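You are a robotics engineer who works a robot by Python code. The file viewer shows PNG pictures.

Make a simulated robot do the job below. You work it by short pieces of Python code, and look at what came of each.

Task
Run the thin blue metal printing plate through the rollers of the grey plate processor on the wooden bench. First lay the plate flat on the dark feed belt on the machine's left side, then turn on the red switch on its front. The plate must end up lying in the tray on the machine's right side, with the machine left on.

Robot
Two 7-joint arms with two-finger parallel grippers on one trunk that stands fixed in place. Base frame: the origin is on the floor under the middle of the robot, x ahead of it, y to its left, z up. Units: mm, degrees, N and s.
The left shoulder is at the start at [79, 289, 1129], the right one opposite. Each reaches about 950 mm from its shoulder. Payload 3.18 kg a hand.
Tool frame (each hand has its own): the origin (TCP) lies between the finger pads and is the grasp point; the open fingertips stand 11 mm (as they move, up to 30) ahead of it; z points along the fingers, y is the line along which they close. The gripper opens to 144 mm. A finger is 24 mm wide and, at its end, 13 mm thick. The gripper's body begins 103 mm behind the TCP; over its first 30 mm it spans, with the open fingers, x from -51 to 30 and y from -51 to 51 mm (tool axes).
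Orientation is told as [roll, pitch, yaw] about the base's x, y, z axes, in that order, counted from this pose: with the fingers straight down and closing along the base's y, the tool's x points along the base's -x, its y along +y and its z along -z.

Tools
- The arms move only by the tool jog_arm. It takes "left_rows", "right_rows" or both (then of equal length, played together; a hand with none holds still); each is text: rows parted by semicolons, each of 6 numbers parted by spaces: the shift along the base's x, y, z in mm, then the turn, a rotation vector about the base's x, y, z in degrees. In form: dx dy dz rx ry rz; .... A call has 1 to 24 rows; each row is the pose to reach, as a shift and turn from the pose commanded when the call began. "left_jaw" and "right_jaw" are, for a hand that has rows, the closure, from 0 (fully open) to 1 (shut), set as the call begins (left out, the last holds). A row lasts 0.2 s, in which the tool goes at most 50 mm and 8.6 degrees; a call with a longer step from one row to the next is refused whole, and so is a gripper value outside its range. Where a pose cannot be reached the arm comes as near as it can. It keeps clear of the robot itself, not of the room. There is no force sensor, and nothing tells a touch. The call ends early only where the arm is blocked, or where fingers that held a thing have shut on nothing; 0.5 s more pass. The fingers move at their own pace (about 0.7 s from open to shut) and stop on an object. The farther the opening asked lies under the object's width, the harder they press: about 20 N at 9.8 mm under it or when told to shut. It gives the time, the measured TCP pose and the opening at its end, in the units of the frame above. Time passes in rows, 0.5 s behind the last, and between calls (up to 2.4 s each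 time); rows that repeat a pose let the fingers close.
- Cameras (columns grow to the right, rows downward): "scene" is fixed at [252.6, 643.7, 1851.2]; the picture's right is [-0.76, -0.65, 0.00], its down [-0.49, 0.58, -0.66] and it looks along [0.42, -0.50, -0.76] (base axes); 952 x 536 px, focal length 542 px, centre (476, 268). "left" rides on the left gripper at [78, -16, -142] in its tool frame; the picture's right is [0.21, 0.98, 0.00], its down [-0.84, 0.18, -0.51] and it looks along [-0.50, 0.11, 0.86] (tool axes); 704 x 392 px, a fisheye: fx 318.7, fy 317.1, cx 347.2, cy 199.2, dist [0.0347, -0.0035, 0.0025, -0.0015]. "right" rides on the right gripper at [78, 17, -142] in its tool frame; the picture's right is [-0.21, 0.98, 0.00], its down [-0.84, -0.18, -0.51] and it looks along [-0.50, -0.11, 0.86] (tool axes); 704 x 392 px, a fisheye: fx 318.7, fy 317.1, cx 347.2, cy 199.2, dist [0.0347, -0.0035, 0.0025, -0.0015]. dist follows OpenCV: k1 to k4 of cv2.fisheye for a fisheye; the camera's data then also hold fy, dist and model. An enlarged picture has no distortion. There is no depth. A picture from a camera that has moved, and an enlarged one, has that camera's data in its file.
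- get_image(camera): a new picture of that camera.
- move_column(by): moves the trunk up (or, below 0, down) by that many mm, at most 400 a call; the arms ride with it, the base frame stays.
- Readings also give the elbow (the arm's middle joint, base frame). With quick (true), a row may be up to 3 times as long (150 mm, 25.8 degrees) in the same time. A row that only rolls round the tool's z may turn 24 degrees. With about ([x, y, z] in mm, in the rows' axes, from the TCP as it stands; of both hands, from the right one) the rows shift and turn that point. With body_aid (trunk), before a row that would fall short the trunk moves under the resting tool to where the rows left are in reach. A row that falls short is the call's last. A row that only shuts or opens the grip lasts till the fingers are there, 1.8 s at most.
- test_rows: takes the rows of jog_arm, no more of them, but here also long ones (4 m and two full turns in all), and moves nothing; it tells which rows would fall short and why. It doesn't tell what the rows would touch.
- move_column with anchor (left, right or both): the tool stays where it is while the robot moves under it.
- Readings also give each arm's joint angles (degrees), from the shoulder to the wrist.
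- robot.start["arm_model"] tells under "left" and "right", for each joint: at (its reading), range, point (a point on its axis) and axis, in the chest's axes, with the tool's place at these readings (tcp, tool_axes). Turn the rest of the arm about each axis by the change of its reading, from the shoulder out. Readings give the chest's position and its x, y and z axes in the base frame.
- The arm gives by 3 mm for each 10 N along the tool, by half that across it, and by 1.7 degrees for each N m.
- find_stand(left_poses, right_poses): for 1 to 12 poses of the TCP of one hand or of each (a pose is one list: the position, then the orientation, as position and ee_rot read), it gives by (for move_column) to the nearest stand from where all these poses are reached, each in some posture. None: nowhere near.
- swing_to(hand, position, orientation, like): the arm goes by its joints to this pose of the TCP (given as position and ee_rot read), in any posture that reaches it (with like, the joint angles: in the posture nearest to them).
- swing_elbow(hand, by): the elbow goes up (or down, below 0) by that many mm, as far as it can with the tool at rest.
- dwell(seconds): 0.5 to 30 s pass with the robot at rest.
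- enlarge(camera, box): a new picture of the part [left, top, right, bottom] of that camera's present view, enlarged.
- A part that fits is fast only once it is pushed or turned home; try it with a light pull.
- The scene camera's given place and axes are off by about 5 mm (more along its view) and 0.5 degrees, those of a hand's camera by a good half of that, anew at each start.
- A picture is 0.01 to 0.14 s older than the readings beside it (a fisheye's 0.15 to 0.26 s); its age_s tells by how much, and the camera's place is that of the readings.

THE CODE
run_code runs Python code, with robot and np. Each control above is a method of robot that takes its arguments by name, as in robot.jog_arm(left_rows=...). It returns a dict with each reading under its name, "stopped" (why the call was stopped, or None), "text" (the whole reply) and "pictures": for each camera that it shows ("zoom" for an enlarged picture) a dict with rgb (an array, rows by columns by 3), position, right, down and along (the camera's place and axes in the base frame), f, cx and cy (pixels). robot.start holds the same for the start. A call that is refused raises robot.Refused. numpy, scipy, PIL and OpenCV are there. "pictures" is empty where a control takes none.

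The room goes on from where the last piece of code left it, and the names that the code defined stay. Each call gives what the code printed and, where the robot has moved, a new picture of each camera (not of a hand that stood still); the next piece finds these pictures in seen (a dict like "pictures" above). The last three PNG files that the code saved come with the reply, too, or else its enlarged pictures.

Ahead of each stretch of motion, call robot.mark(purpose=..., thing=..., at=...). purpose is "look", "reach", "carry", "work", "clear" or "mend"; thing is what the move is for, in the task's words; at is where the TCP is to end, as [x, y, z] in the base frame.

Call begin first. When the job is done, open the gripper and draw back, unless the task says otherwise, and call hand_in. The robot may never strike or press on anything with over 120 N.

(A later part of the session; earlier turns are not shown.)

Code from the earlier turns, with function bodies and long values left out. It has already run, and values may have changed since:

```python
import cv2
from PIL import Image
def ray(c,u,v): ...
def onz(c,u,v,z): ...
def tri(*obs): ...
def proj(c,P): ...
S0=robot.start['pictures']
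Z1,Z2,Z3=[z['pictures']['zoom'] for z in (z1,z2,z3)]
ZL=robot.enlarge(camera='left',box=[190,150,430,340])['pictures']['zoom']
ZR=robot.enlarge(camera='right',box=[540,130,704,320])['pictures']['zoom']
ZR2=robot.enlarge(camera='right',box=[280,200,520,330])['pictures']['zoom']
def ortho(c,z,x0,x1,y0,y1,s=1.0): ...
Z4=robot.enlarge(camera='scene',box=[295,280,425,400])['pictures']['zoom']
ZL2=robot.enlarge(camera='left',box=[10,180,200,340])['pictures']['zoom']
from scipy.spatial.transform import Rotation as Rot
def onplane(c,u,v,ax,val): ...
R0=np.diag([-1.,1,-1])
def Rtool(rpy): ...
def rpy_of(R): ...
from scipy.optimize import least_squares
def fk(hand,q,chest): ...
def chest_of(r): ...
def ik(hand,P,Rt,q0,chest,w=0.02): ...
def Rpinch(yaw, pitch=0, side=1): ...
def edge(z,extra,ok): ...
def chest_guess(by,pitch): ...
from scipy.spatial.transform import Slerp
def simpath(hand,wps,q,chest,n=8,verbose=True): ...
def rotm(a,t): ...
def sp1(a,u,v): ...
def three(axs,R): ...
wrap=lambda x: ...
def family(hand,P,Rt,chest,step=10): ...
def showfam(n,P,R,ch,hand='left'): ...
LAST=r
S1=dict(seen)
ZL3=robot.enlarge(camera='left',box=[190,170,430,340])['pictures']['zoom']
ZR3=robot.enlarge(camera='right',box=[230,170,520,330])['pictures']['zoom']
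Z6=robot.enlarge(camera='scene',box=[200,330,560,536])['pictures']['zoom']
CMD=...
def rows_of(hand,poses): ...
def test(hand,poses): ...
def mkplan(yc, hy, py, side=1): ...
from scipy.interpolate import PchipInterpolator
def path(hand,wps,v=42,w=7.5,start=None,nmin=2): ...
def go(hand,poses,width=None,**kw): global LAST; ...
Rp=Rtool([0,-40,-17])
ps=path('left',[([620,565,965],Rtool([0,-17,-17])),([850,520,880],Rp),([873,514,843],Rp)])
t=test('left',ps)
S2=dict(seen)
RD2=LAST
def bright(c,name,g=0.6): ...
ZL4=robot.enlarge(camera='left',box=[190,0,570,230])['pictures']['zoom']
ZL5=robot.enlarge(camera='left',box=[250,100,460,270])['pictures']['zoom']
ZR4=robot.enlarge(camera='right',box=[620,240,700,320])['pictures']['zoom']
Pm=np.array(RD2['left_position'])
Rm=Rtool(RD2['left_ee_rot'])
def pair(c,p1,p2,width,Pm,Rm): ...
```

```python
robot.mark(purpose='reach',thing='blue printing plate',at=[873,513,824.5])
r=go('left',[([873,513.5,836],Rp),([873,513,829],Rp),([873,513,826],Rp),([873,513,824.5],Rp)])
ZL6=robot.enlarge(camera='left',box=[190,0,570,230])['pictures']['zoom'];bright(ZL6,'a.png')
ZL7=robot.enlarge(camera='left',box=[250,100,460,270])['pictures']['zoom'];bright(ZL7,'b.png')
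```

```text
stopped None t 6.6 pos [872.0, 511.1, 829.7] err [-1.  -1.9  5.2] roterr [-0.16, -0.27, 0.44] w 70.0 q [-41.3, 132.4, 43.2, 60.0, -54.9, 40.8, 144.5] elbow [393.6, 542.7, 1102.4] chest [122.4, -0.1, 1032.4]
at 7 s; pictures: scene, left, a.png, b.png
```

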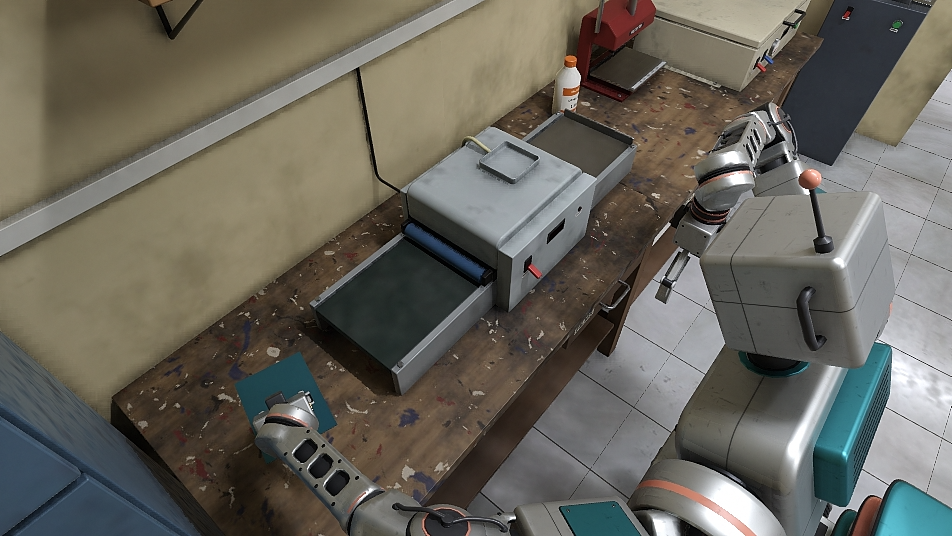

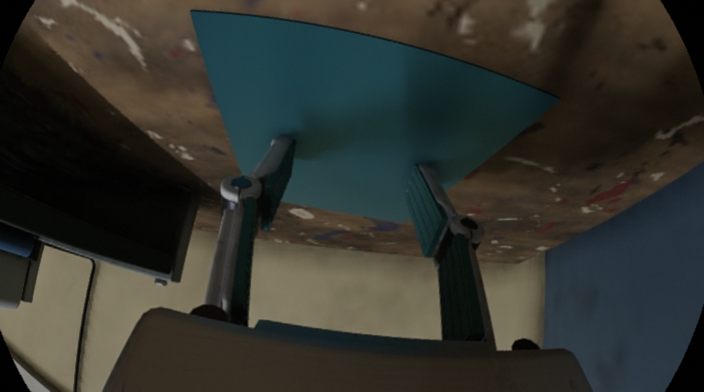

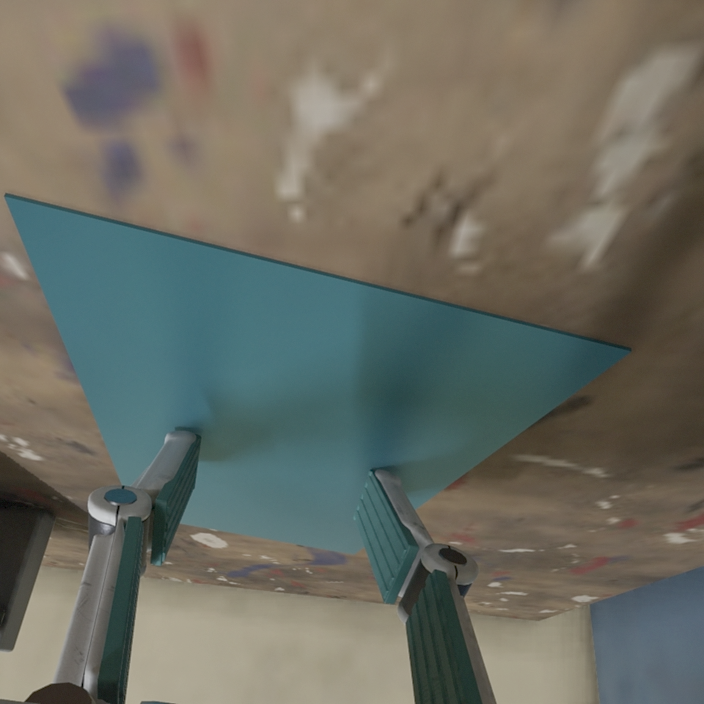

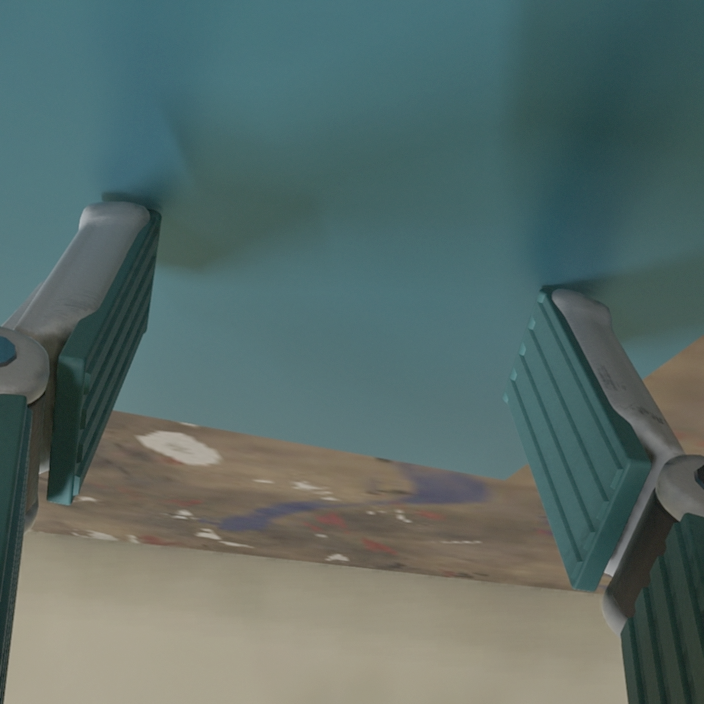

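```python
S3=dict(seen);RD3=LAST
a=onz(ZL6,5,196,798);b=onz(ZL6,631,351,798);c=onz(ZL7,509,479,798)
print(a,b,c,np.linalg.norm(a-b),np.linalg.norm(b-c),ZL6['position'],seen['left']['position'])
corner0=np.array([780.5,459.5,0]);tcp0=np.array([872.5,512,826.2])
def dragpose(s):
    dy=-18.3*s;Rz=Rot.from_euler('z',dy,degrees=True).as_matrix()
    end=np.array([476,585,0])+Rot.from_euler('z',-18.3,degrees=True).as_matrix()@(tcp0-corner0)
    return tcp0*(1-s)+end*s,Rz@Rp
print(dragpose(1)[0])
full=[dragpose(s) for s in (0.25,0.5,0.75,1)]+mkplan(585,0,-35)[4:]
t=test('left',full);print(t)
if t.startswith('every'):
    robot.mark(purpose='work',thing='blue printing plate',at=list(dragpose(1)[0]))
    r=go('left',[dragpose(s) for s in (0.02,0.06,0.11,0.16,0.21,0.25)])
```

```text
[779.4 461.5 798. ] [823.  606.9 798. ] [1025.6  547.1  798. ] 151.80162785333744 211.2905621341614 [722.2 540.3 887.8] [722.2 540.3 887.8]
[579.8 606.  826.2]
every row is in reach
stopped None t 8.2 pos [800.4, 534.0, 828.9] err [ 1.1 -1.5  2.7] roterr [-0.04, -0.52, 0.3] w 70.0 q [-32.1, 119.7, 39.6, 75.4, -61.3, 40.8, 142.0] elbow [322.0, 593.6, 1105.1] chest [122.7, 0.0, 1032.2]
at 8 s; pictures: scene, left
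```

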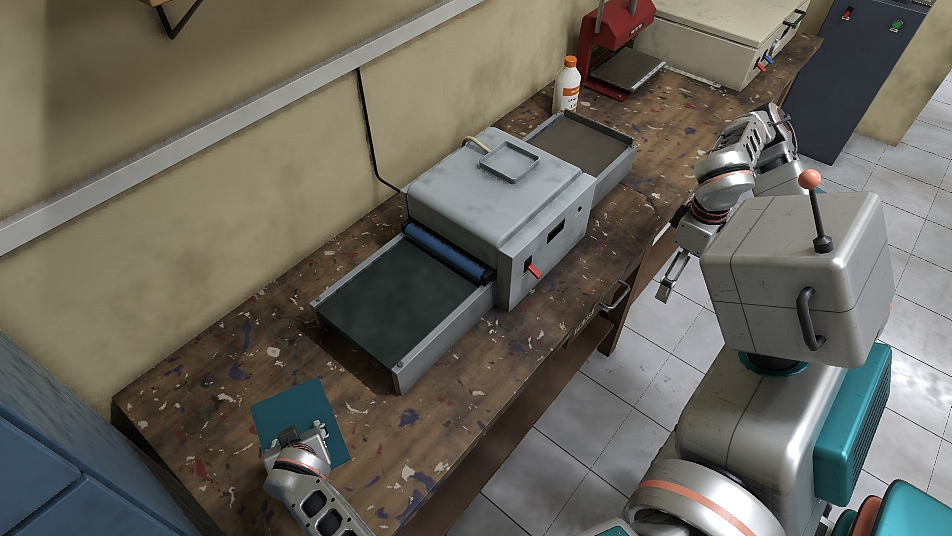

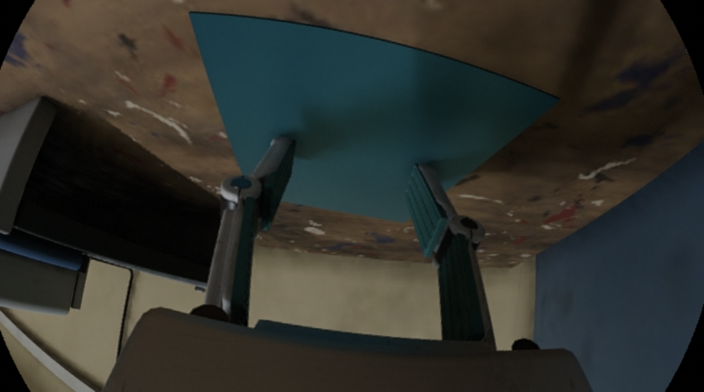

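```python
S4=dict(seen);RD4=LAST
ZL8=robot.enlarge(camera='left',box=[0,80,230,320])['pictures']['zoom']
r=go('left',[dragpose(s) for s in (0.28,0.34,0.41,0.48,0.55,0.62,0.69,0.76,0.83,0.89,0.94,0.98,1.0)])
ZL9=robot.enlarge(camera='left',box=[150,0,570,230])['pictures']['zoom'];bright(ZL9,'a.png');bright(ZL8,'b.png',0.5)
```

```text
stopped None t 11.1 pos [579.5, 606.3, 829.8] err [-0.3  0.3  3.6] roterr [-0.17, -0.37, 0.26] w 70.0 q [-6.1, 75.1, 45.3, 96.8, -100.4, 84.7, 115.2] elbow [121.9, 643.7, 950.6] chest [123.7, -0.7, 1033.0]
at 11 s; pictures: scene, left, a.png, b.png
```

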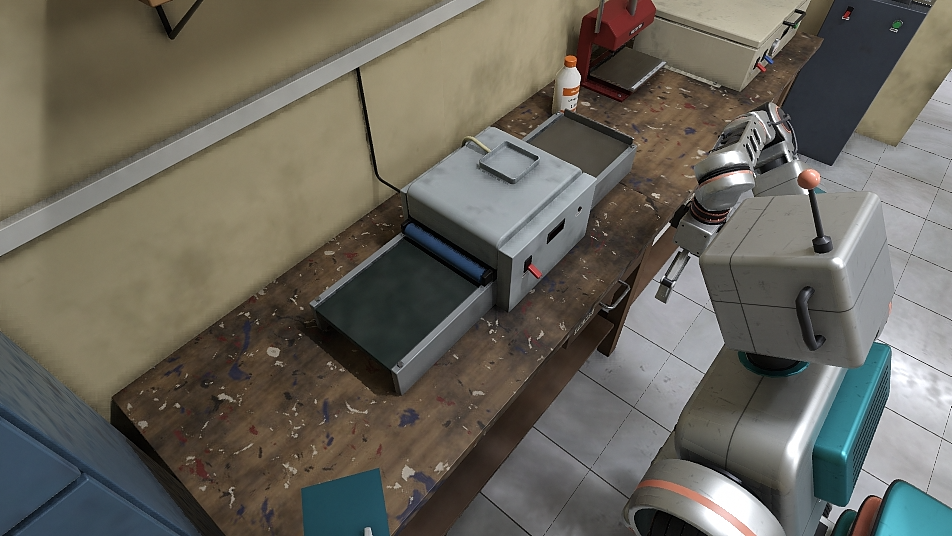

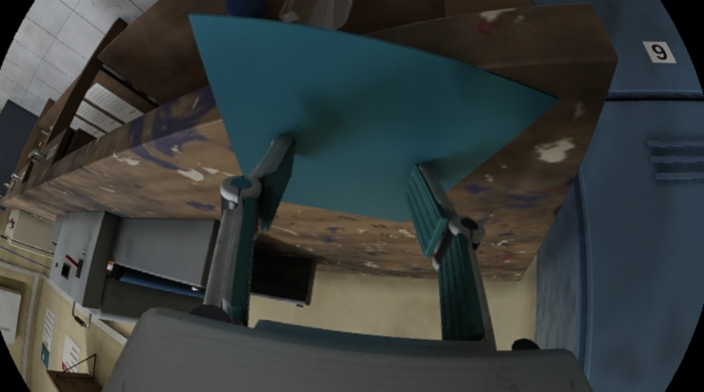

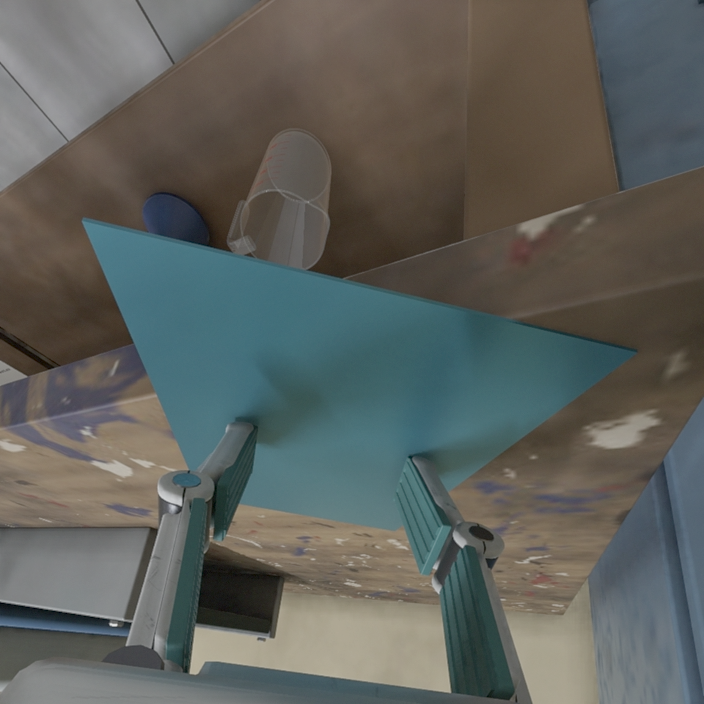

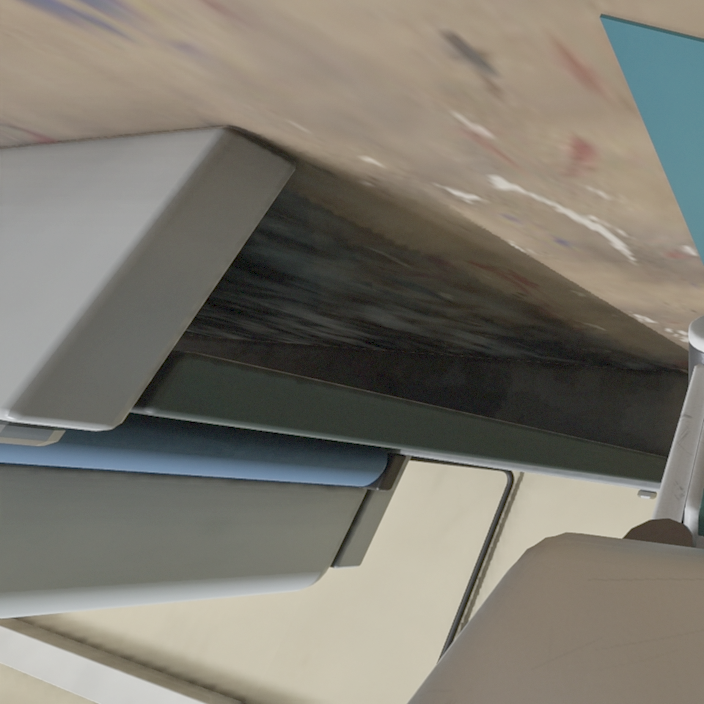

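```python
S5=dict(seen);RD5=LAST
ZL10=robot.enlarge(camera='left',box=[40,180,330,330])['pictures']['zoom']
Z7=robot.enlarge(camera='scene',box=[130,300,500,536])['pictures']['zoom']
print([onz(ZL9,*p,798) for p in [(82,220),(637,352),(397,530)]],'edge',[onz(ZL9,*p,797) for p in [(0,428),(154,395),(520,318),(703,278)]])
# tool frame from a hand camera's nominal data
CAMT={'left':(np.array([78,-16.5,-141.7]),None),'right':(np.array([76.5,16.7,-142]),None)}
def toolframe(hand,c):
    c0=S0[hand];A0=np.stack([c0['right'],c0['down'],c0['along']],1);A=np.stack([c['right'],c['down'],c['along']],1)
    return Rot.from_matrix(A@A0.T@R0).as_matrix()
views=[('scene',0,Z6,np.eye(3)),('scene',0,Z7,np.eye(3)),('scene',0,Z3,np.eye(3)),('scene',0,Z2,np.eye(3)),
 ('left',1,ZL,toolframe('left',S0['left'])),('left',1,ZL2,toolframe('left',S0['left'])),('left',2,ZL3,toolframe('left',S1['left'])),('left',3,ZL4,toolframe('left',S2['left'])),('left',3,S2['left'],toolframe('left',S2['left'])),
 ('left',4,ZL6,toolframe('left',S3['left'])),('left',4,S3['left'],toolframe('left',S3['left'])),('left',5,ZL8,toolframe('left',S4['left'])),('left',5,S4['left'],toolframe('left',S4['left'])),('left',6,ZL9,toolframe('left',S5['left'])),('left',6,ZL10,toolframe('left',S5['left'])),
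 ('right',7,ZR2,toolframe('right',S0['right'])),('right',7,ZR,toolframe('right',S0['right'])),('right',8,ZR3,toolframe('right',S1['right']))]
zt=797;X0,X1,Y0,Y1=540,1180,-400,740
def prep(c):
    o=ortho(c,zt,X0,X1,Y0,Y1).astype(np.float32);g=np.log(o+10)
    return cv2.GaussianBlur(g,(0,0),1.2)-cv2.GaussianBlur(g,(0,0),10),(o.sum(2)>0)
OR=[prep(v[2]) for v in views]
tracks=[];h=18;sr=16
for ref in (0,1,2,4):
    g,m=OR[ref];f=cv2.goodFeaturesToTrack(g.mean(2),150,0.02,28,mask=cv2.erode(m.astype(np.uint8),np.ones((61,61),np.uint8)),blockSize=9)
    for u,v in f[:,0].astype(int):
        x,y=X1-v,Y1-u
        if (x>655 and y<345) or min(u,v)<h+sr or u>g.shape[1]-h-sr-1 or v>g.shape[0]-h-sr-1: continue
        if ref==1 and x<770: continue
        T=g[v-h:v+h+1,u-h:u+h+1];obs=[(ref,proj(views[ref][2],[x,y,zt])[0])]
        for k,(g2,m2) in enumerate(OR):
            if k==ref or not m2[v-h-5:v+h+6,u-h-5:u+h+6].all(): continue
            C=cv2.matchTemplate(g2[v-h-sr:v+h+sr+1,u-h-sr:u+h+sr+1],T,cv2.TM_CCOEFF_NORMED)
            j,i=np.unravel_index(C.argmax(),C.shape)
            if C.max()<0.8 or min(i,j)==0 or max(i,j)==2*sr: continue
            di=(C[j,i-1]-C[j,i+1])/(2*(C[j,i-1]-2*C[j,i]+C[j,i+1]));dj=(C[j-1,i]-C[j+1,i])/(2*(C[j-1,i]-2*C[j,i]+C[j+1,i]))
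            obs.append((k,proj(views[k][2],[x-(j+dj-sr),y-(i+di-sr),zt])[0]))
        if len({views[k][1] for k,_ in obs})>1: tracks.append(obs)
print(len(tracks),np.bincount([k for t in tracks for k,_ in t]))
ci={'scene':0,'left':1,'right':2}
TI=np.array([i for i,t in enumerate(tracks) for _ in t]);VI=np.array([k for t in tracks for k,_ in t])
OO=np.array([ray(views[k][2],*uv)[0] for t in tracks for k,uv in t]);DD=np.array([ray(views[k][2],*uv)[1] for t in tracks for k,uv in t])
def res(x):
    O=OO.copy();D=DD.copy()
    for k,(cam,pi,c,Rt) in enumerate(views):
        e=x[1+6*ci[cam]:7+6*ci[cam]];n=x[19+6*pi:25+6*pi];s=VI==k
        O[s]+=Rt@e[:3]+n[:3];D[s]=D[s]@Rot.from_rotvec(np.radians(Rt@e[3:]+n[3:])).as_matrix().T
    L=(x[0]-O[:,2])/D[:,2];P=O+D*L[:,None];w=abs(D[:,2])
    M=np.stack([np.bincount(TI,P[:,a]*w*w)/np.bincount(TI,w*w) for a in (0,1)],1)
    e=((P[:,:2]-M[TI])*w[:,None]/0.3).ravel();e=np.sign(e)*np.sqrt(np.log1p(e*e))
    return np.r_[e,x[1:7]/[5,5,6,.5,.5,.5],x[7:19]/([2.8]*3+[.28]*3+[2.8]*3+[.28]*3),x[19:]/np.tile([.6]*3+[.1]*3,9)]
x0=np.zeros(19+54);x0[0]=797
sol=least_squares(res,x0);BA=sol.x;sd=np.sqrt(np.diag(np.linalg.inv(sol.jac.T@sol.jac)))
print('z',BA[0],sd[0]);print(np.round(BA[1:19].reshape(3,6),2).tolist());print(np.round(sd[1:19].reshape(3,6),2).tolist());print(np.round(BA[19:].reshape(-1,6),2).tolist(),np.median(abs(sol.fun)))
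```

```text
[array([477.4, 584. , 798. ]), array([565. , 711.2, 798. ]), array([737.8, 592. , 798. ])] edge [array([541.3, 410.5, 797. ]), array([541.8, 537.5, 797. ]), array([543. , 681.2, 797. ]), array([542.9, 719.6, 797. ])]
183 [123 134  11  32 110  11  62  31  52  26  50  16  50  59  24   9 133  11]
z 795.3168882489085 1.5146707421245433
[[-5.51, 3.39, 7.54, 0.36, 0.26, -0.12], [3.51, 1.49, 0.37, -0.05, -0.12, 0.02], [2.15, 3.11, 2.8, -0.0, -0.23, -0.26]]
[[1.68, 2.07, 1.69, 0.12, 0.12, 0.12], [1.19, 1.42, 1.21, 0.06, 0.05, 0.07], [1.36, 1.94, 1.32, 0.08, 0.08, 0.1]]
[[-0.08, 0.05, 0.08, 0.01, 0.01, -0.0], [0.06, 0.01, -0.08, -0.09, 0.01, -0.08], [-0.08, -0.11, 0.62, 0.02, -0.2, -0.06], [-2.07, 0.81, 1.51, 0.02, 0.16, -0.01], [-0.14, -0.05, 0.06, 0.05, 0.1, -0.05], [2.51, -0.65, -0.66, -0.01, -0.02, 0.25], [-0.11, -0.2, -1.39, -0.06, -0.05, -0.04], [-0.09, 0.39, -0.86, 0.08, 0.08, 0.07], [-0.01, -0.25, 0.74, -0.08, -0.11, -0.04]] 0.19442222180714036
at 11 s; pictures: 273_zoom.png, 274_zoom.png
```

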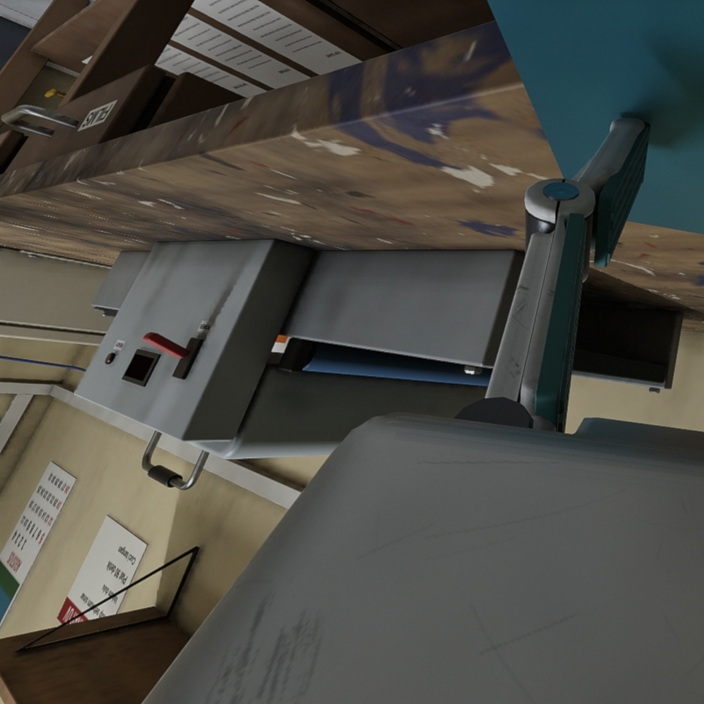

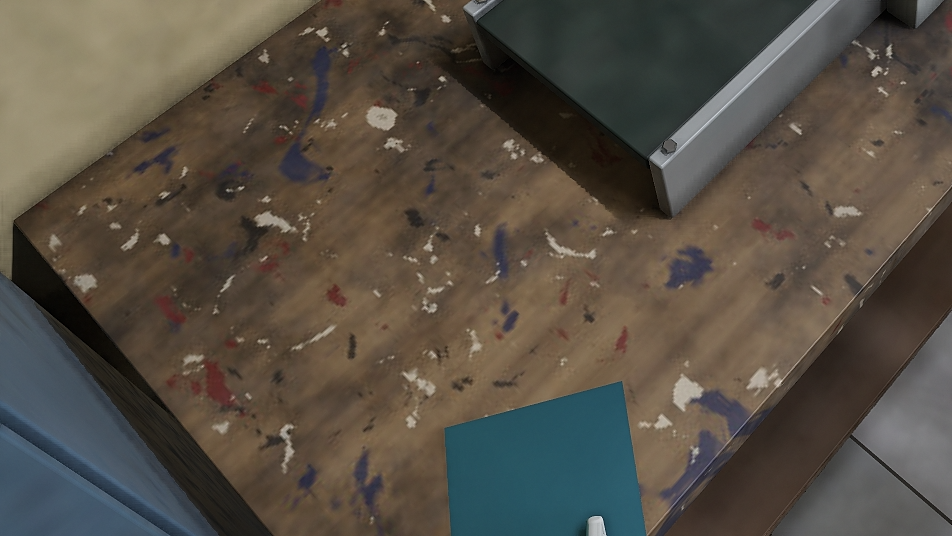

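```python
def handpts(w):
    pts=[[sx*13,sy*(w/2+t),z] for sx in(-1,1) for sy in(-1,1) for t,z in((0,30),(13,30),(0,-33),(28,-45))]
    pts+=[[x,y,-103] for x in(-51,30) for y in(-51,51)]+[[78+a,-16+b,-142+c] for a in(-22,25) for b in(-22,22) for c in(-25,18)]
    return np.array(pts,float)
def clear_bench(poses,w,xedge=470,ztop=800):
    out=[]
    for P,R in poses:
        Q=np.array(P)+handpts(w)@R.T
        dx=xedge-Q[:,0];dz=Q[:,2]-ztop
        out.append(np.where((dx>0)&(dz>0),np.hypot(dx,dz),np.maximum(dx,dz)).min())
    return np.array(out)
Pd,Rd=CMD['left'];Rg=Rpinch(0,0,1)
sl=Slerp([0,1],Rot.from_matrix([Rd,Rg]));SL=lambda s:sl(s).as_matrix()
print(np.degrees(Rot.from_matrix(Rg@Rd.T).magnitude()))
ps=path('left',[(Pd+[0,0,16],Rd),([555,603,872],SL(0.2)),([475,592,872],SL(0.65)),([428,584,830],SL(0.92)),([425,582,799],Rg)])
print(len(ps),clear_bench(ps,60))
rest=[([486,582,799],Rg),([490,582,830],Rg),([560,570,920],Rpinch(-8,0,1)),([798,371,920],Rpinch(-55,0,1)),([798,371,885],Rpinch(-55,0,1)),([846,352,885],Rpinch(-45,0,1))]
print(test('left',ps));print(test('left',ps[1::2]+[ps[-1]]+rest))
```

```text
90.93775167593603
15 [10.7 26.1 30.  28.8 25.5 22.9 21.  19.8 19.3 19.2 13.   9.9 14.  15.2
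 15. ]
every row is in reach
every row is in reach
at 11 s; pictures: scene
```

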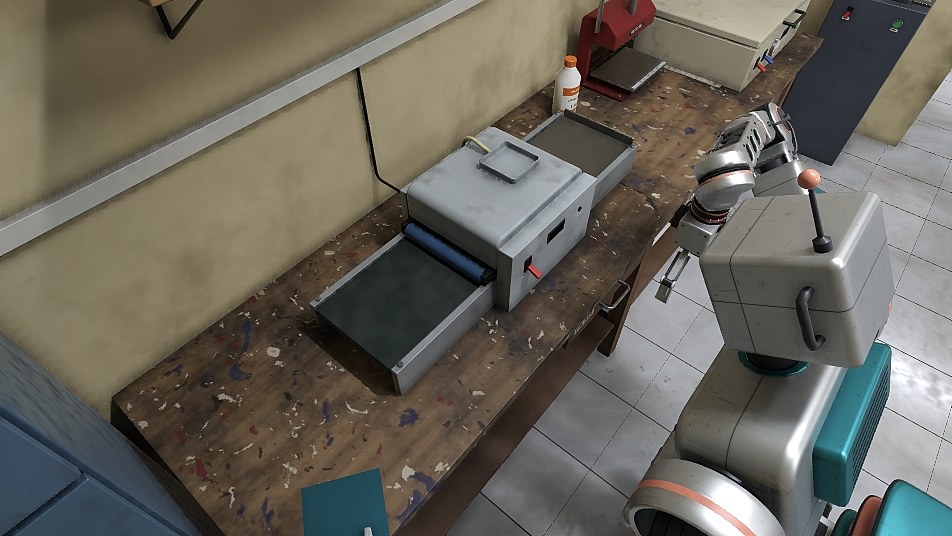

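```python
ps=path('left',[(Pd+[0,0,16],Rd),([555,603,876],SL(0.2)),([472,592,880],SL(0.65)),([425,584,838],SL(0.92)),([425,582,799],Rg)])
t=test('left',ps);print(len(ps),clear_bench(ps,70),t)
if t.startswith('every'):
    robot.mark(purpose='reach',thing='blue printing plate',at=[486,582,799])
    r=go('left',ps)
    ZL11=robot.enlarge(camera='left',box=[240,40,480,270])['pictures']['zoom'];bright(ZL11,'a.png')
```

```text
15 [10.7 27.4 31.9 31.4 28.8 26.6 25.  23.8 23.3 22.8 17.2 16.9 18.5 16.
 15. ] every row is in reach
stopped None t 15.4 pos [424.2, 580.2, 797.6] err [-0.8 -1.8 -1.4] roterr [-0.4, -0.2, 0.1] w 70.0 q [-15.0, 8.1, 57.0, 126.7, -79.1, 44.5, 9.7] elbow [-83.5, 363.4, 745.7] chest [124.2, -0.3, 1032.8]
at 15 s; pictures: scene, left, a.png
```

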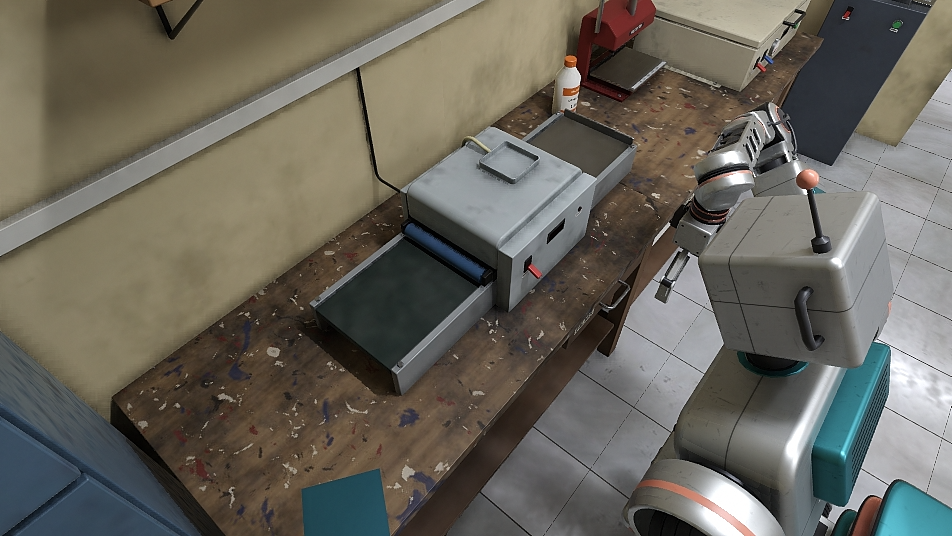

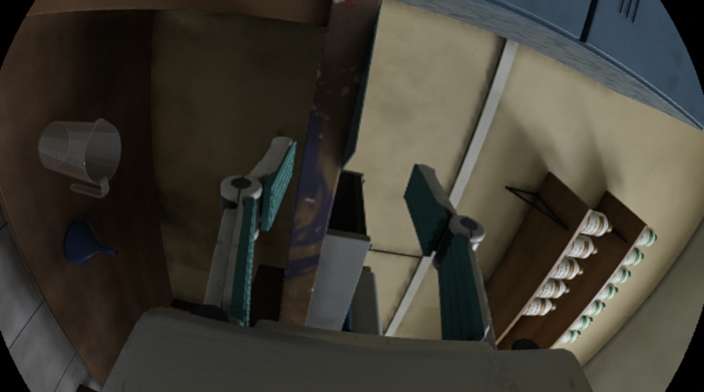

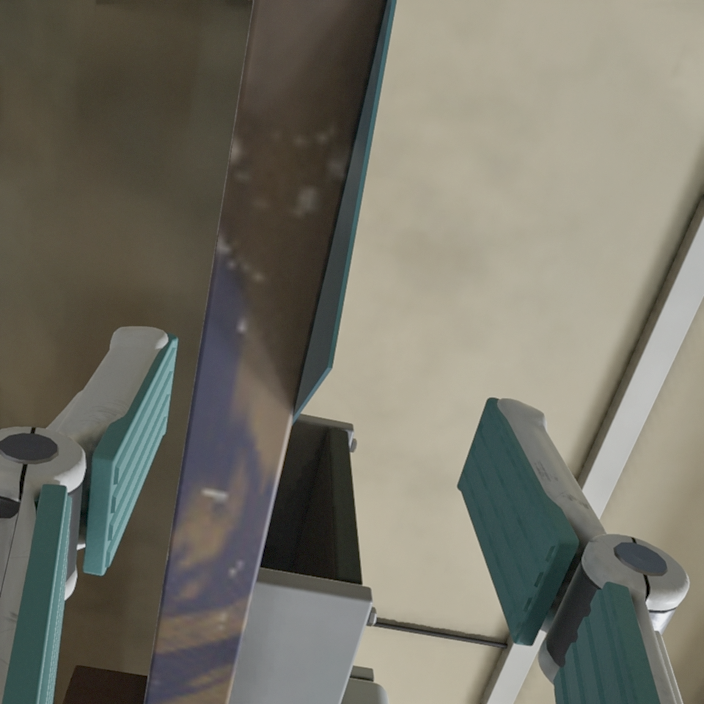

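```python
S6=dict(seen);RD6=LAST
Pm=np.array(LAST['left_position']);Rm=Rtool(LAST['left_ee_rot'])
print('tips near',pair(ZL11,(178,338),(487,399),70,Pm,Rm))
print('tips far',pair(ZL11,(166,433),(457,487),70,Pm,Rm))
print('corner top',tri((ZL11,333,369),(ZL9,82,220)),onplane(ZL11,333,369,0,477),onplane(ZL11,329,367,0,477))
print('bench top edge',onplane(ZL11,292,420,0,542),onplane(ZL11,240,640,0,542),'bottom',onplane(ZL11,200,350,0,542))
print(ZL11['position'],Rm.T@(ZL11['position']-Pm))
```

```text
tips near (array([451.8, 593.8, 766.4]), array([451.6, 594.3, 836.4]), array([ 13.7, -31.2,  27.6]), array([13.8, 38.8, 27.6]))
tips far (array([452. , 570.3, 766.8]), array([451.8, 570.8, 836.8]), array([ -9.7, -31. ,  27.7]), array([-9.7, 39. , 27.7]))
corner top (array([475.6, 586.3, 802.5]), array([1.8, 1.8])) [477.  584.2 803.9] [477.  584.5 802.8]
bench top edge [542.  537.5 802. ] [542.  435.3 801.4] bottom [542.  556.3 766.8]
[281.6 659.6 780.3] [  79.8  -16.2 -142.5]
at 15 s; pictures: none, as the robot has not moved
```

```python
robot.mark(purpose='reach',thing='blue printing plate',at=[486,584,800.3])
r=go('left',path('left',[([486,584,800.3],Rg)],v=28),width=30)
if r['stopped'] is None:
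    r=go('left',[([486,584,800.3],Rg)],width=0)
ZL12=robot.enlarge(camera='left',box=[240,40,480,270])['pictures']['zoom'];bright(ZL12,'a.png')
Z8=robot.enlarge(camera='scene',box=[270,440,450,536])['pictures']['zoom'];bright(Z8,'b.png',1)
```

```text
stopped None t 16.6 pos [485.2, 583.8, 799.9] err [-0.8 -0.2 -0.4] roterr [-0.1, -0.1, 0.2] w 29.8 q [-10.5, 15.6, 50.2, 124.6, -86.6, 36.5, 20.0] elbow [-47.9, 409.4, 741.2] chest [124.1, -0.2, 1032.8]
stopped None t 17.4 pos [485.3, 583.8, 800.2] err [-0.7 -0.2 -0.1] roterr [-0.1, -0.1, 0.2] w 1.3 q [-10.5, 15.7, 50.2, 124.6, -86.6, 36.5, 20.1] elbow [-47.9, 409.4, 741.2] chest [124.0, -0.2, 1032.8]
at 17 s; pictures: scene, left, a.png, b.png
```

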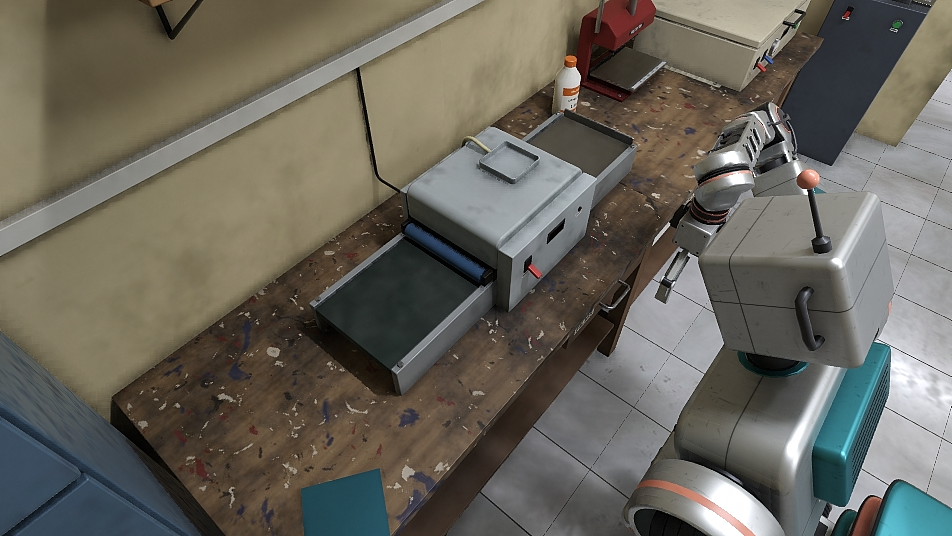

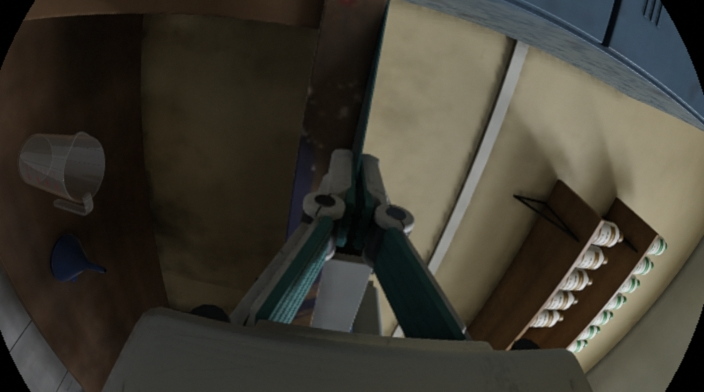

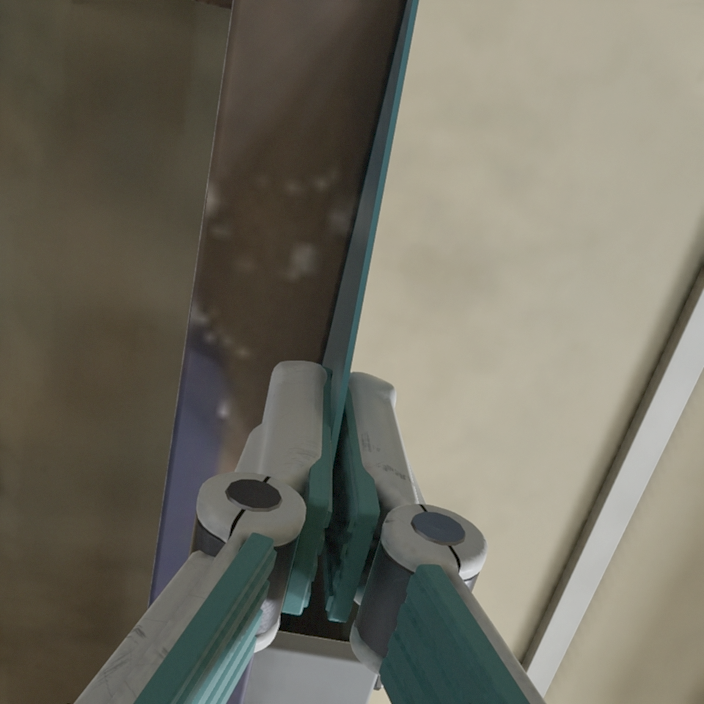

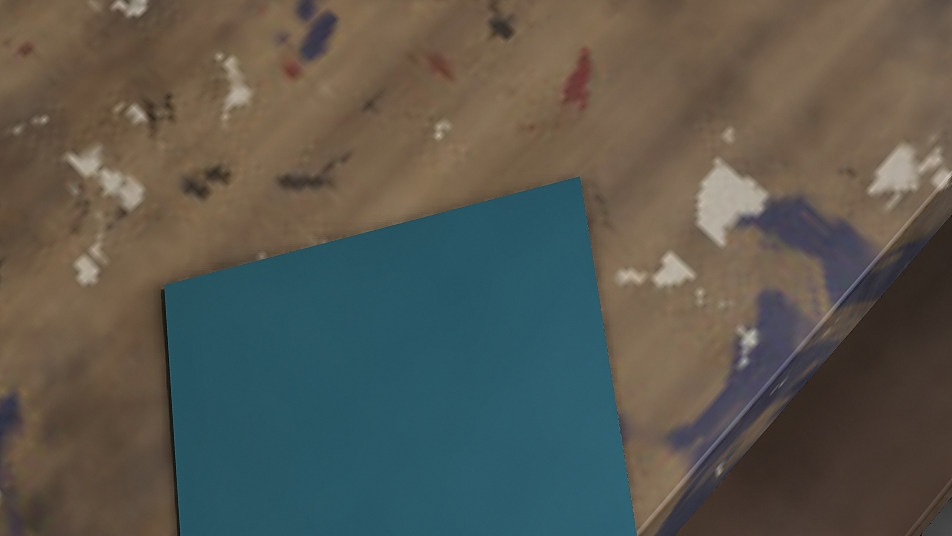

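```python
S7=dict(seen)
robot.mark(purpose='carry',thing='blue printing plate',at=[798,371,886])
r=go('left',path('left',[([487,584,820],Rg),([515,574,870],Rpinch(-4,0,1))],v=30))
ZL13=robot.enlarge(camera='left',box=[240,10,480,270])['pictures']['zoom'];bright(ZL13,'a.png')
Z9=robot.enlarge(camera='scene',box=[250,400,450,536])['pictures']['zoom'];bright(Z9,'b.png',1)
```

```text
stopped None t 19.0 pos [514.2, 574.0, 868.8] err [-0.8  0.  -1.2] roterr [-0.1, 0.01, 0.0] w 1.3 q [-11.0, 26.8, 52.4, 128.4, -93.9, 34.7, 39.3] elbow [-37.3, 473.7, 762.2] chest [124.1, -0.2, 1032.8]
at 19 s; pictures: scene, left, a.png, b.png
```

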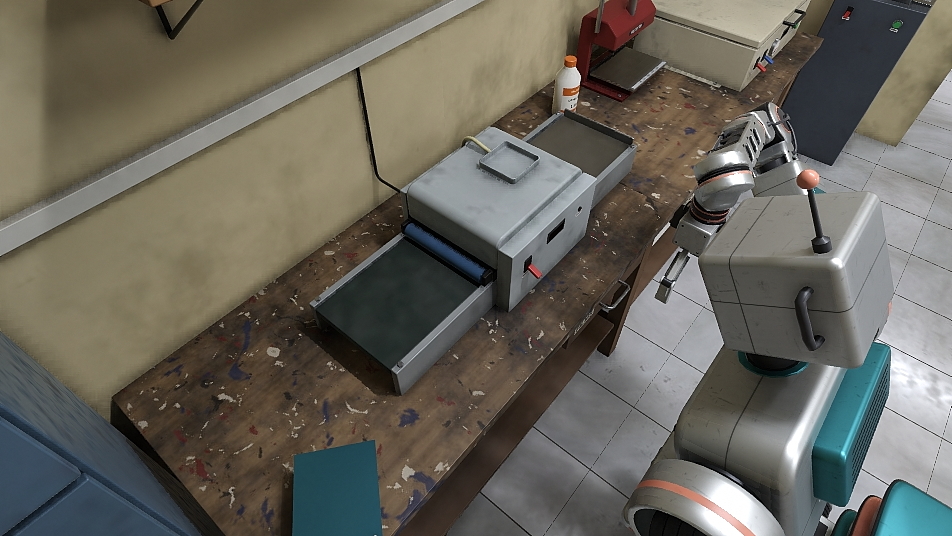

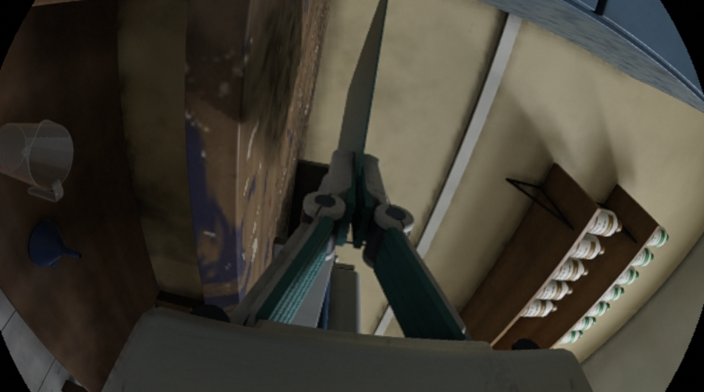

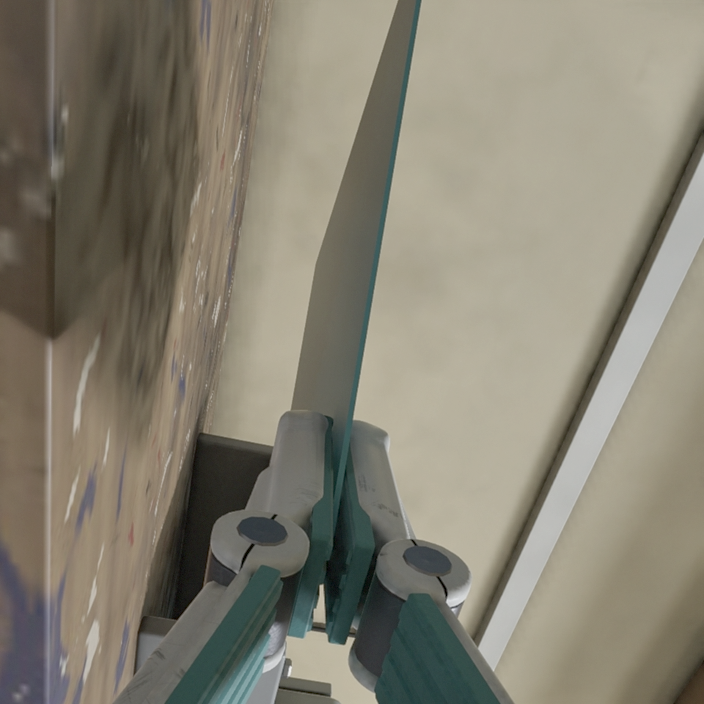

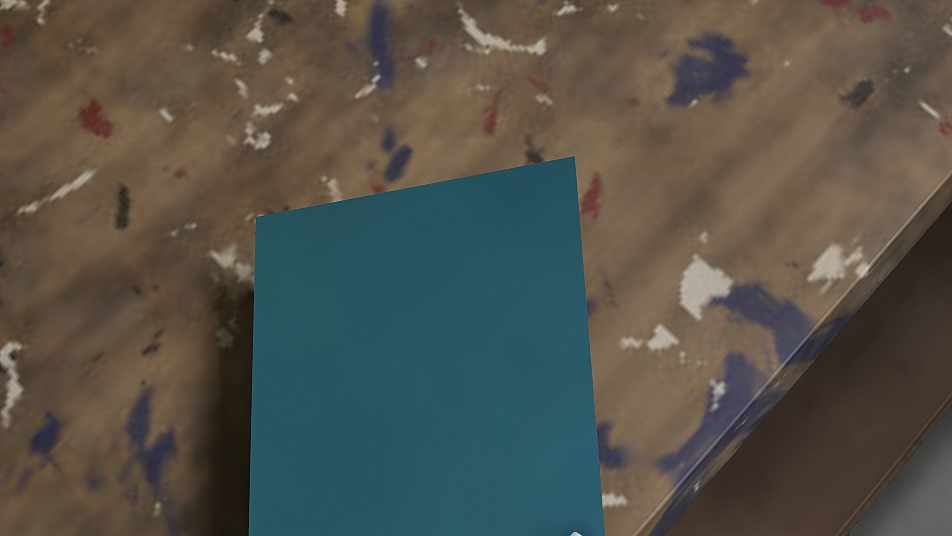

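```python
S8=dict(seen);RD8=LAST
Pm=np.array(LAST['left_position']);Rm=Rtool(LAST['left_ee_rot'])
a=onz(Z8,580,177,794.2);b=onz(Z8,165,289,794.2);print('scene raw far corners',a,b,np.linalg.norm(a-b),np.degrees(np.arctan2(*(b-a)[[1,0]]))-90)
py=-34.6;u=np.array([np.cos(np.radians(py)),np.sin(np.radians(py)),0]);v=np.cross([0,0,1],u)
c0=np.array([477,582.3,800.2]);PL=np.array([c0,c0+150*v,c0+150*v+210*u,c0+210*u]);print(PL)
PLt=(PL-[485.3,583.8,800.2])@Rg;print('plate in tool',PLt)
def intool(c,uv,zt_,Pm,Rm):
    o,d=ray(c,*uv);o=Rm.T@(o-Pm);d=Rm.T@d;return o+d*(zt_-o[2])/d[2]
print('far corner in tool',intool(ZL13,(315,268),PLt[2,2],Pm,Rm),'edge',intool(ZL13,(417,0),62,Pm,Rm),intool(ZL13,(349,420),10,Pm,Rm),Rm.T@(ZL13['position']-Pm))
# belt end seen from the hand camera during the drag
rb=onz(ZL8,225,126,796.5);print('rail foot',rb,onz(ZL8,296,163,796.5))
for uv in [(10,420),(120,430),(135,410),(400,453),(600,478),(175,351),(400,397)]: print(uv,onplane(ZL8,*uv,1,rb[1]))
print('bolt near',tri((Z4,654,377),(ZL8,28,443)),tri((ZL10,472,372),(ZL8,28,443)))
```

```text
scene raw far corners [653.4 461.  794.2] [738.  585.5 794.2] 150.44898294165026 -34.22053587893112
[[477.  582.3 800.2]
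 [562.2 705.8 800.2]
 [735.  586.5 800.2]
 [649.9 463.1 800.2]]
plate in tool [[  -1.5    0.    -8.3]
 [ 122.     0.    76.9]
 [   2.7    0.   249.7]
 [-120.7    0.   164.6]]
far corner in tool [  2.1   2.1 249.7] edge [99.6  3.7 62. ] [18.2  5.  10. ] [  77.   -16.1 -141.6]
rail foot [720.6 321.8 796.5] [737.7 322.3 796.5]
(10, 420) [722.5 321.8 895.1]
(120, 430) [739.2 321.8 894.5]
(135, 410) [739.4 321.8 888.3]
(400, 453) [809.7 321.8 890.8]
(600, 478) [924.6 321.8 890.3]
(175, 351) [739.4 321.8 869.2]
(400, 397) [800.3 321.8 867.9]
bolt near (array([732.8, 309.2, 901.8]), array([2., 2.])) (array([729.4, 313.8, 900.1]), array([0.7, 0.7]))
at 19 s; pictures: none, as the robot has not moved
```

```python
Rl=Rpinch(-55.5,0,1)
ps=path('left',[([580,545,935],Rpinch(-14,0,1)),([740,420,950],Rpinch(-46,0,1)),([795,369,918],Rl)],v=36,w=6)
for P,R in ps:
    Q=P+PLt@R.T;print(P,Q[:,1].min().round(),Q[:,0].max().round())
t=test('left',ps+[([795,368,888],Rl)]);print(t)
if t.startswith('every'):
    robot.mark(purpose='carry',thing='blue printing plate',at=[795,368,890])
    r=go('left',ps)
    ZL14=robot.enlarge(camera='left',box=[200,10,480,290])['pictures']['zoom'];bright(ZL14,'a.png',0.5)
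    Z10=robot.enlarge(camera='scene',box=[280,220,520,420])['pictures']['zoom'];bright(Z10,'b.png',0.8)
```

```text
[522.8 571.4 880.7] 437.0 772.0
[538.6 565.2 901.7] 424.0 787.0
[560.7 555.  925. ] 406.0 807.0
[588.3 540.3 936.6] 380.0 830.0
[616.3 522.  941.2] 351.0 851.0
[643.2 501.8 944.6] 321.0 868.0
[669.4 480.7 947. ] 291.0 883.0
[695.2 458.9 948.8] 263.0 896.0
[720.7 436.7 949.8] 237.0 907.0
[746.2 414.6 949.4] 212.0 918.0
[769.7 393.2 938.4] 189.0 928.0
[786.7 377.1 924.9] 173.0 935.0
[795. 369. 918.] 165.0 939.0
every row is in reach
stopped None t 22.0 pos [793.9, 371.2, 917.8] err [-1.1  2.2 -0.2] roterr [-0.3, -0.09, 0.4] w 1.3 q [64.0, 44.9, -12.6, 74.4, -74.4, 69.7, 1.6] elbow [326.2, 542.5, 835.6] chest [124.0, -0.2, 1033.0]
at 22 s; pictures: scene, left, a.png, b.png
```

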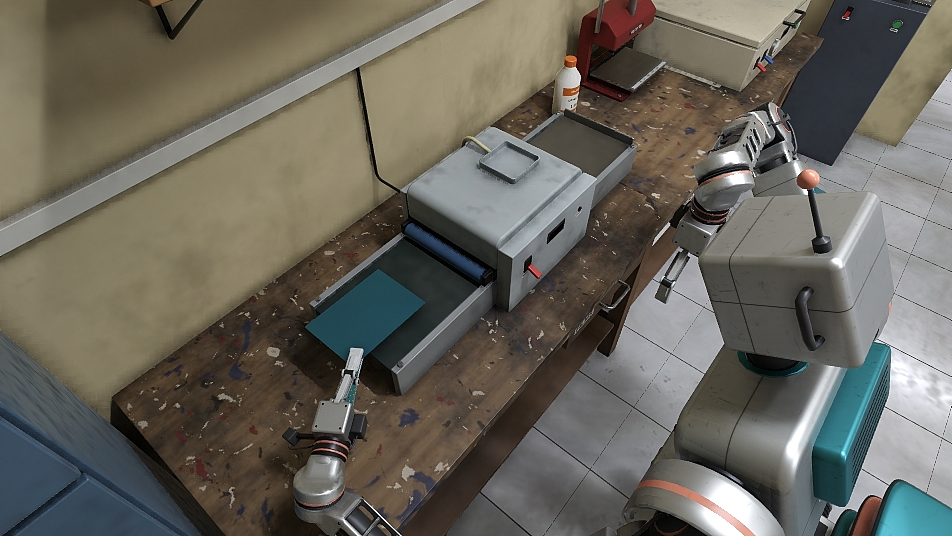

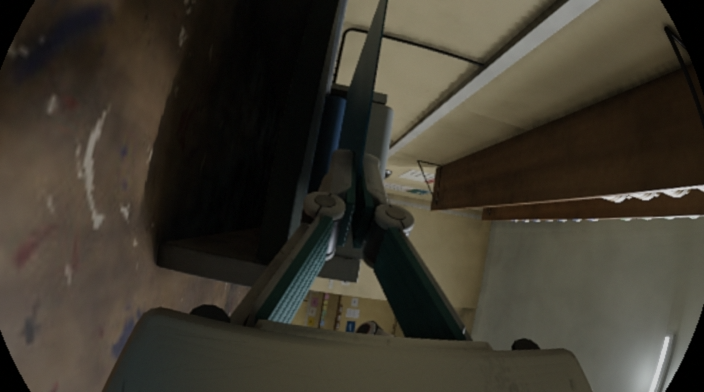

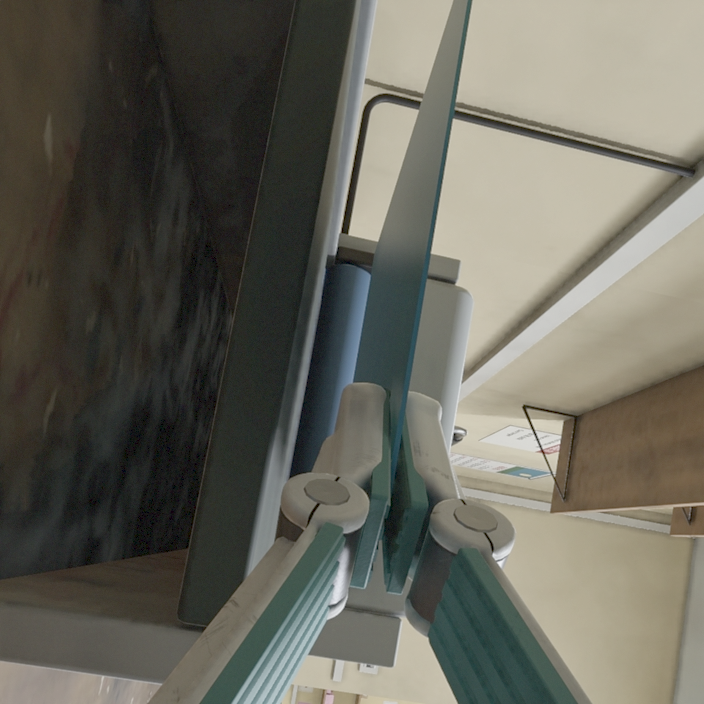

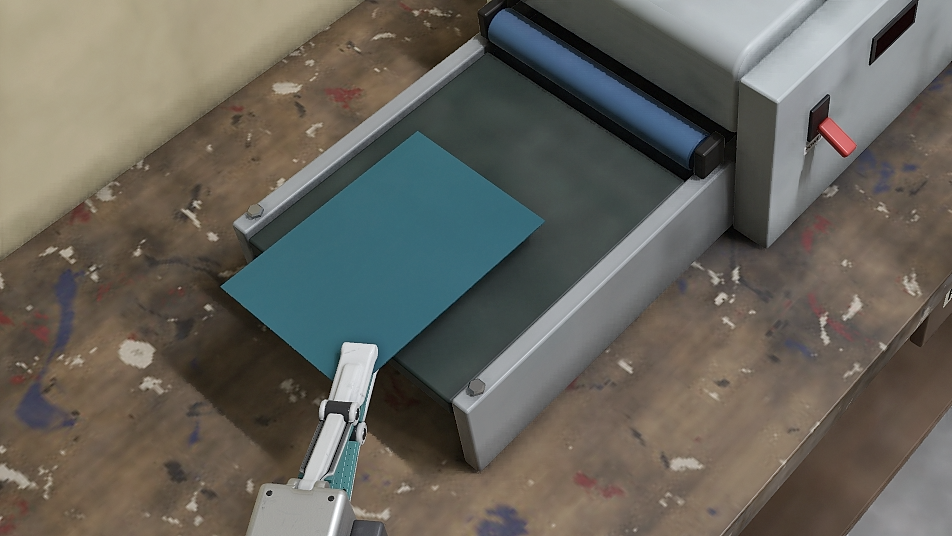

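```python
S9=dict(seen);RD9=LAST
Pm=np.array(LAST['left_position']);Rm=Rtool(LAST['left_ee_rot'])
for z in (910,912):
    Q=[onz(Z10,*p,z) for p in [(222,288),(418,131),(544,221)]];print(z,Q,np.linalg.norm(Q[0]-Q[1]),np.linalg.norm(Q[1]-Q[2]))
print('finger tip',onz(Z10,342,343,925),onz(Z10,378,345,925))
print('rail tops',[onz(Z10,*p,888) for p in [(245,233),(453,403),(467,412),(487,45)]])
print('belt end top',[onplane(ZL14,*p,1,326) for p in [(356,0),(312,235),(262,480)]],'bottom',[onplane(ZL14,*p,1,326) for p in [(295,0),(236,320),(178,618)]])
print('rail end',[onplane(ZL14,*p,1,326) for p in [(402,618),(395,666),(0,600),(0,660)]])
print('plate edge',Pm+Rm@intool(ZL14,(404,400),10,Pm,Rm),'far',Pm+Rm@intool(ZL14,(373,262),249.7,Pm,Rm),'cam',ZL14['position'])
print('belt bottom corner',tri((ZL14,178,620),(ZL8,175,351)))
print('rail top inner corner',tri((ZL14,402,618),(ZL8,120,430)),tri((ZL14,402,618),(Z10,453,403)))
```

```text
910 [array([946.2, 378. , 910. ]), array([948.3, 167.2, 910. ]), array([799. , 167.6, 910. ])] 210.83847209729538 149.36691238441767
912 [array([944.7, 378.6, 912. ]), array([946.9, 168.2, 912. ]), array([797.8, 168.6, 912. ])] 210.39045154460243 149.0495156305197
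finger tip [826.6 355.7 925. ] [804.7 339.5 925. ]
rail tops [array([991.9, 324.9, 888. ]), array([745.1, 325.5, 888. ]), array([731.5, 324.1, 888. ]), array([993.1,  42.7, 888. ])]
belt end top [array([950.7, 326. , 890.1]), array([870.3, 326. , 890.1]), array([791.4, 326. , 888.9])] bottom [array([945.4, 326. , 871. ]), array([838.6, 326. , 872.1]), array([746.5, 326. , 872.2])]
rail end [array([757. , 326. , 938.8]), array([742.3, 326. , 939.1]), array([743.8, 326. , 821.9]), array([727.1, 326. , 825.4])]
plate edge [813.7 372.9 921.5] far [935.  165.2 919. ] cam [778.  531.3 899.8]
belt bottom corner (array([743.5, 309.5, 869.2]), array([0.9, 0.9]))
rail top inner corner (array([748.8, 320.9, 916.8]), array([23.9, 23.9])) (array([743.1, 336.4, 929.1]), array([16.9, 16.9]))
at 22 s; pictures: none, as the robot has not moved
```

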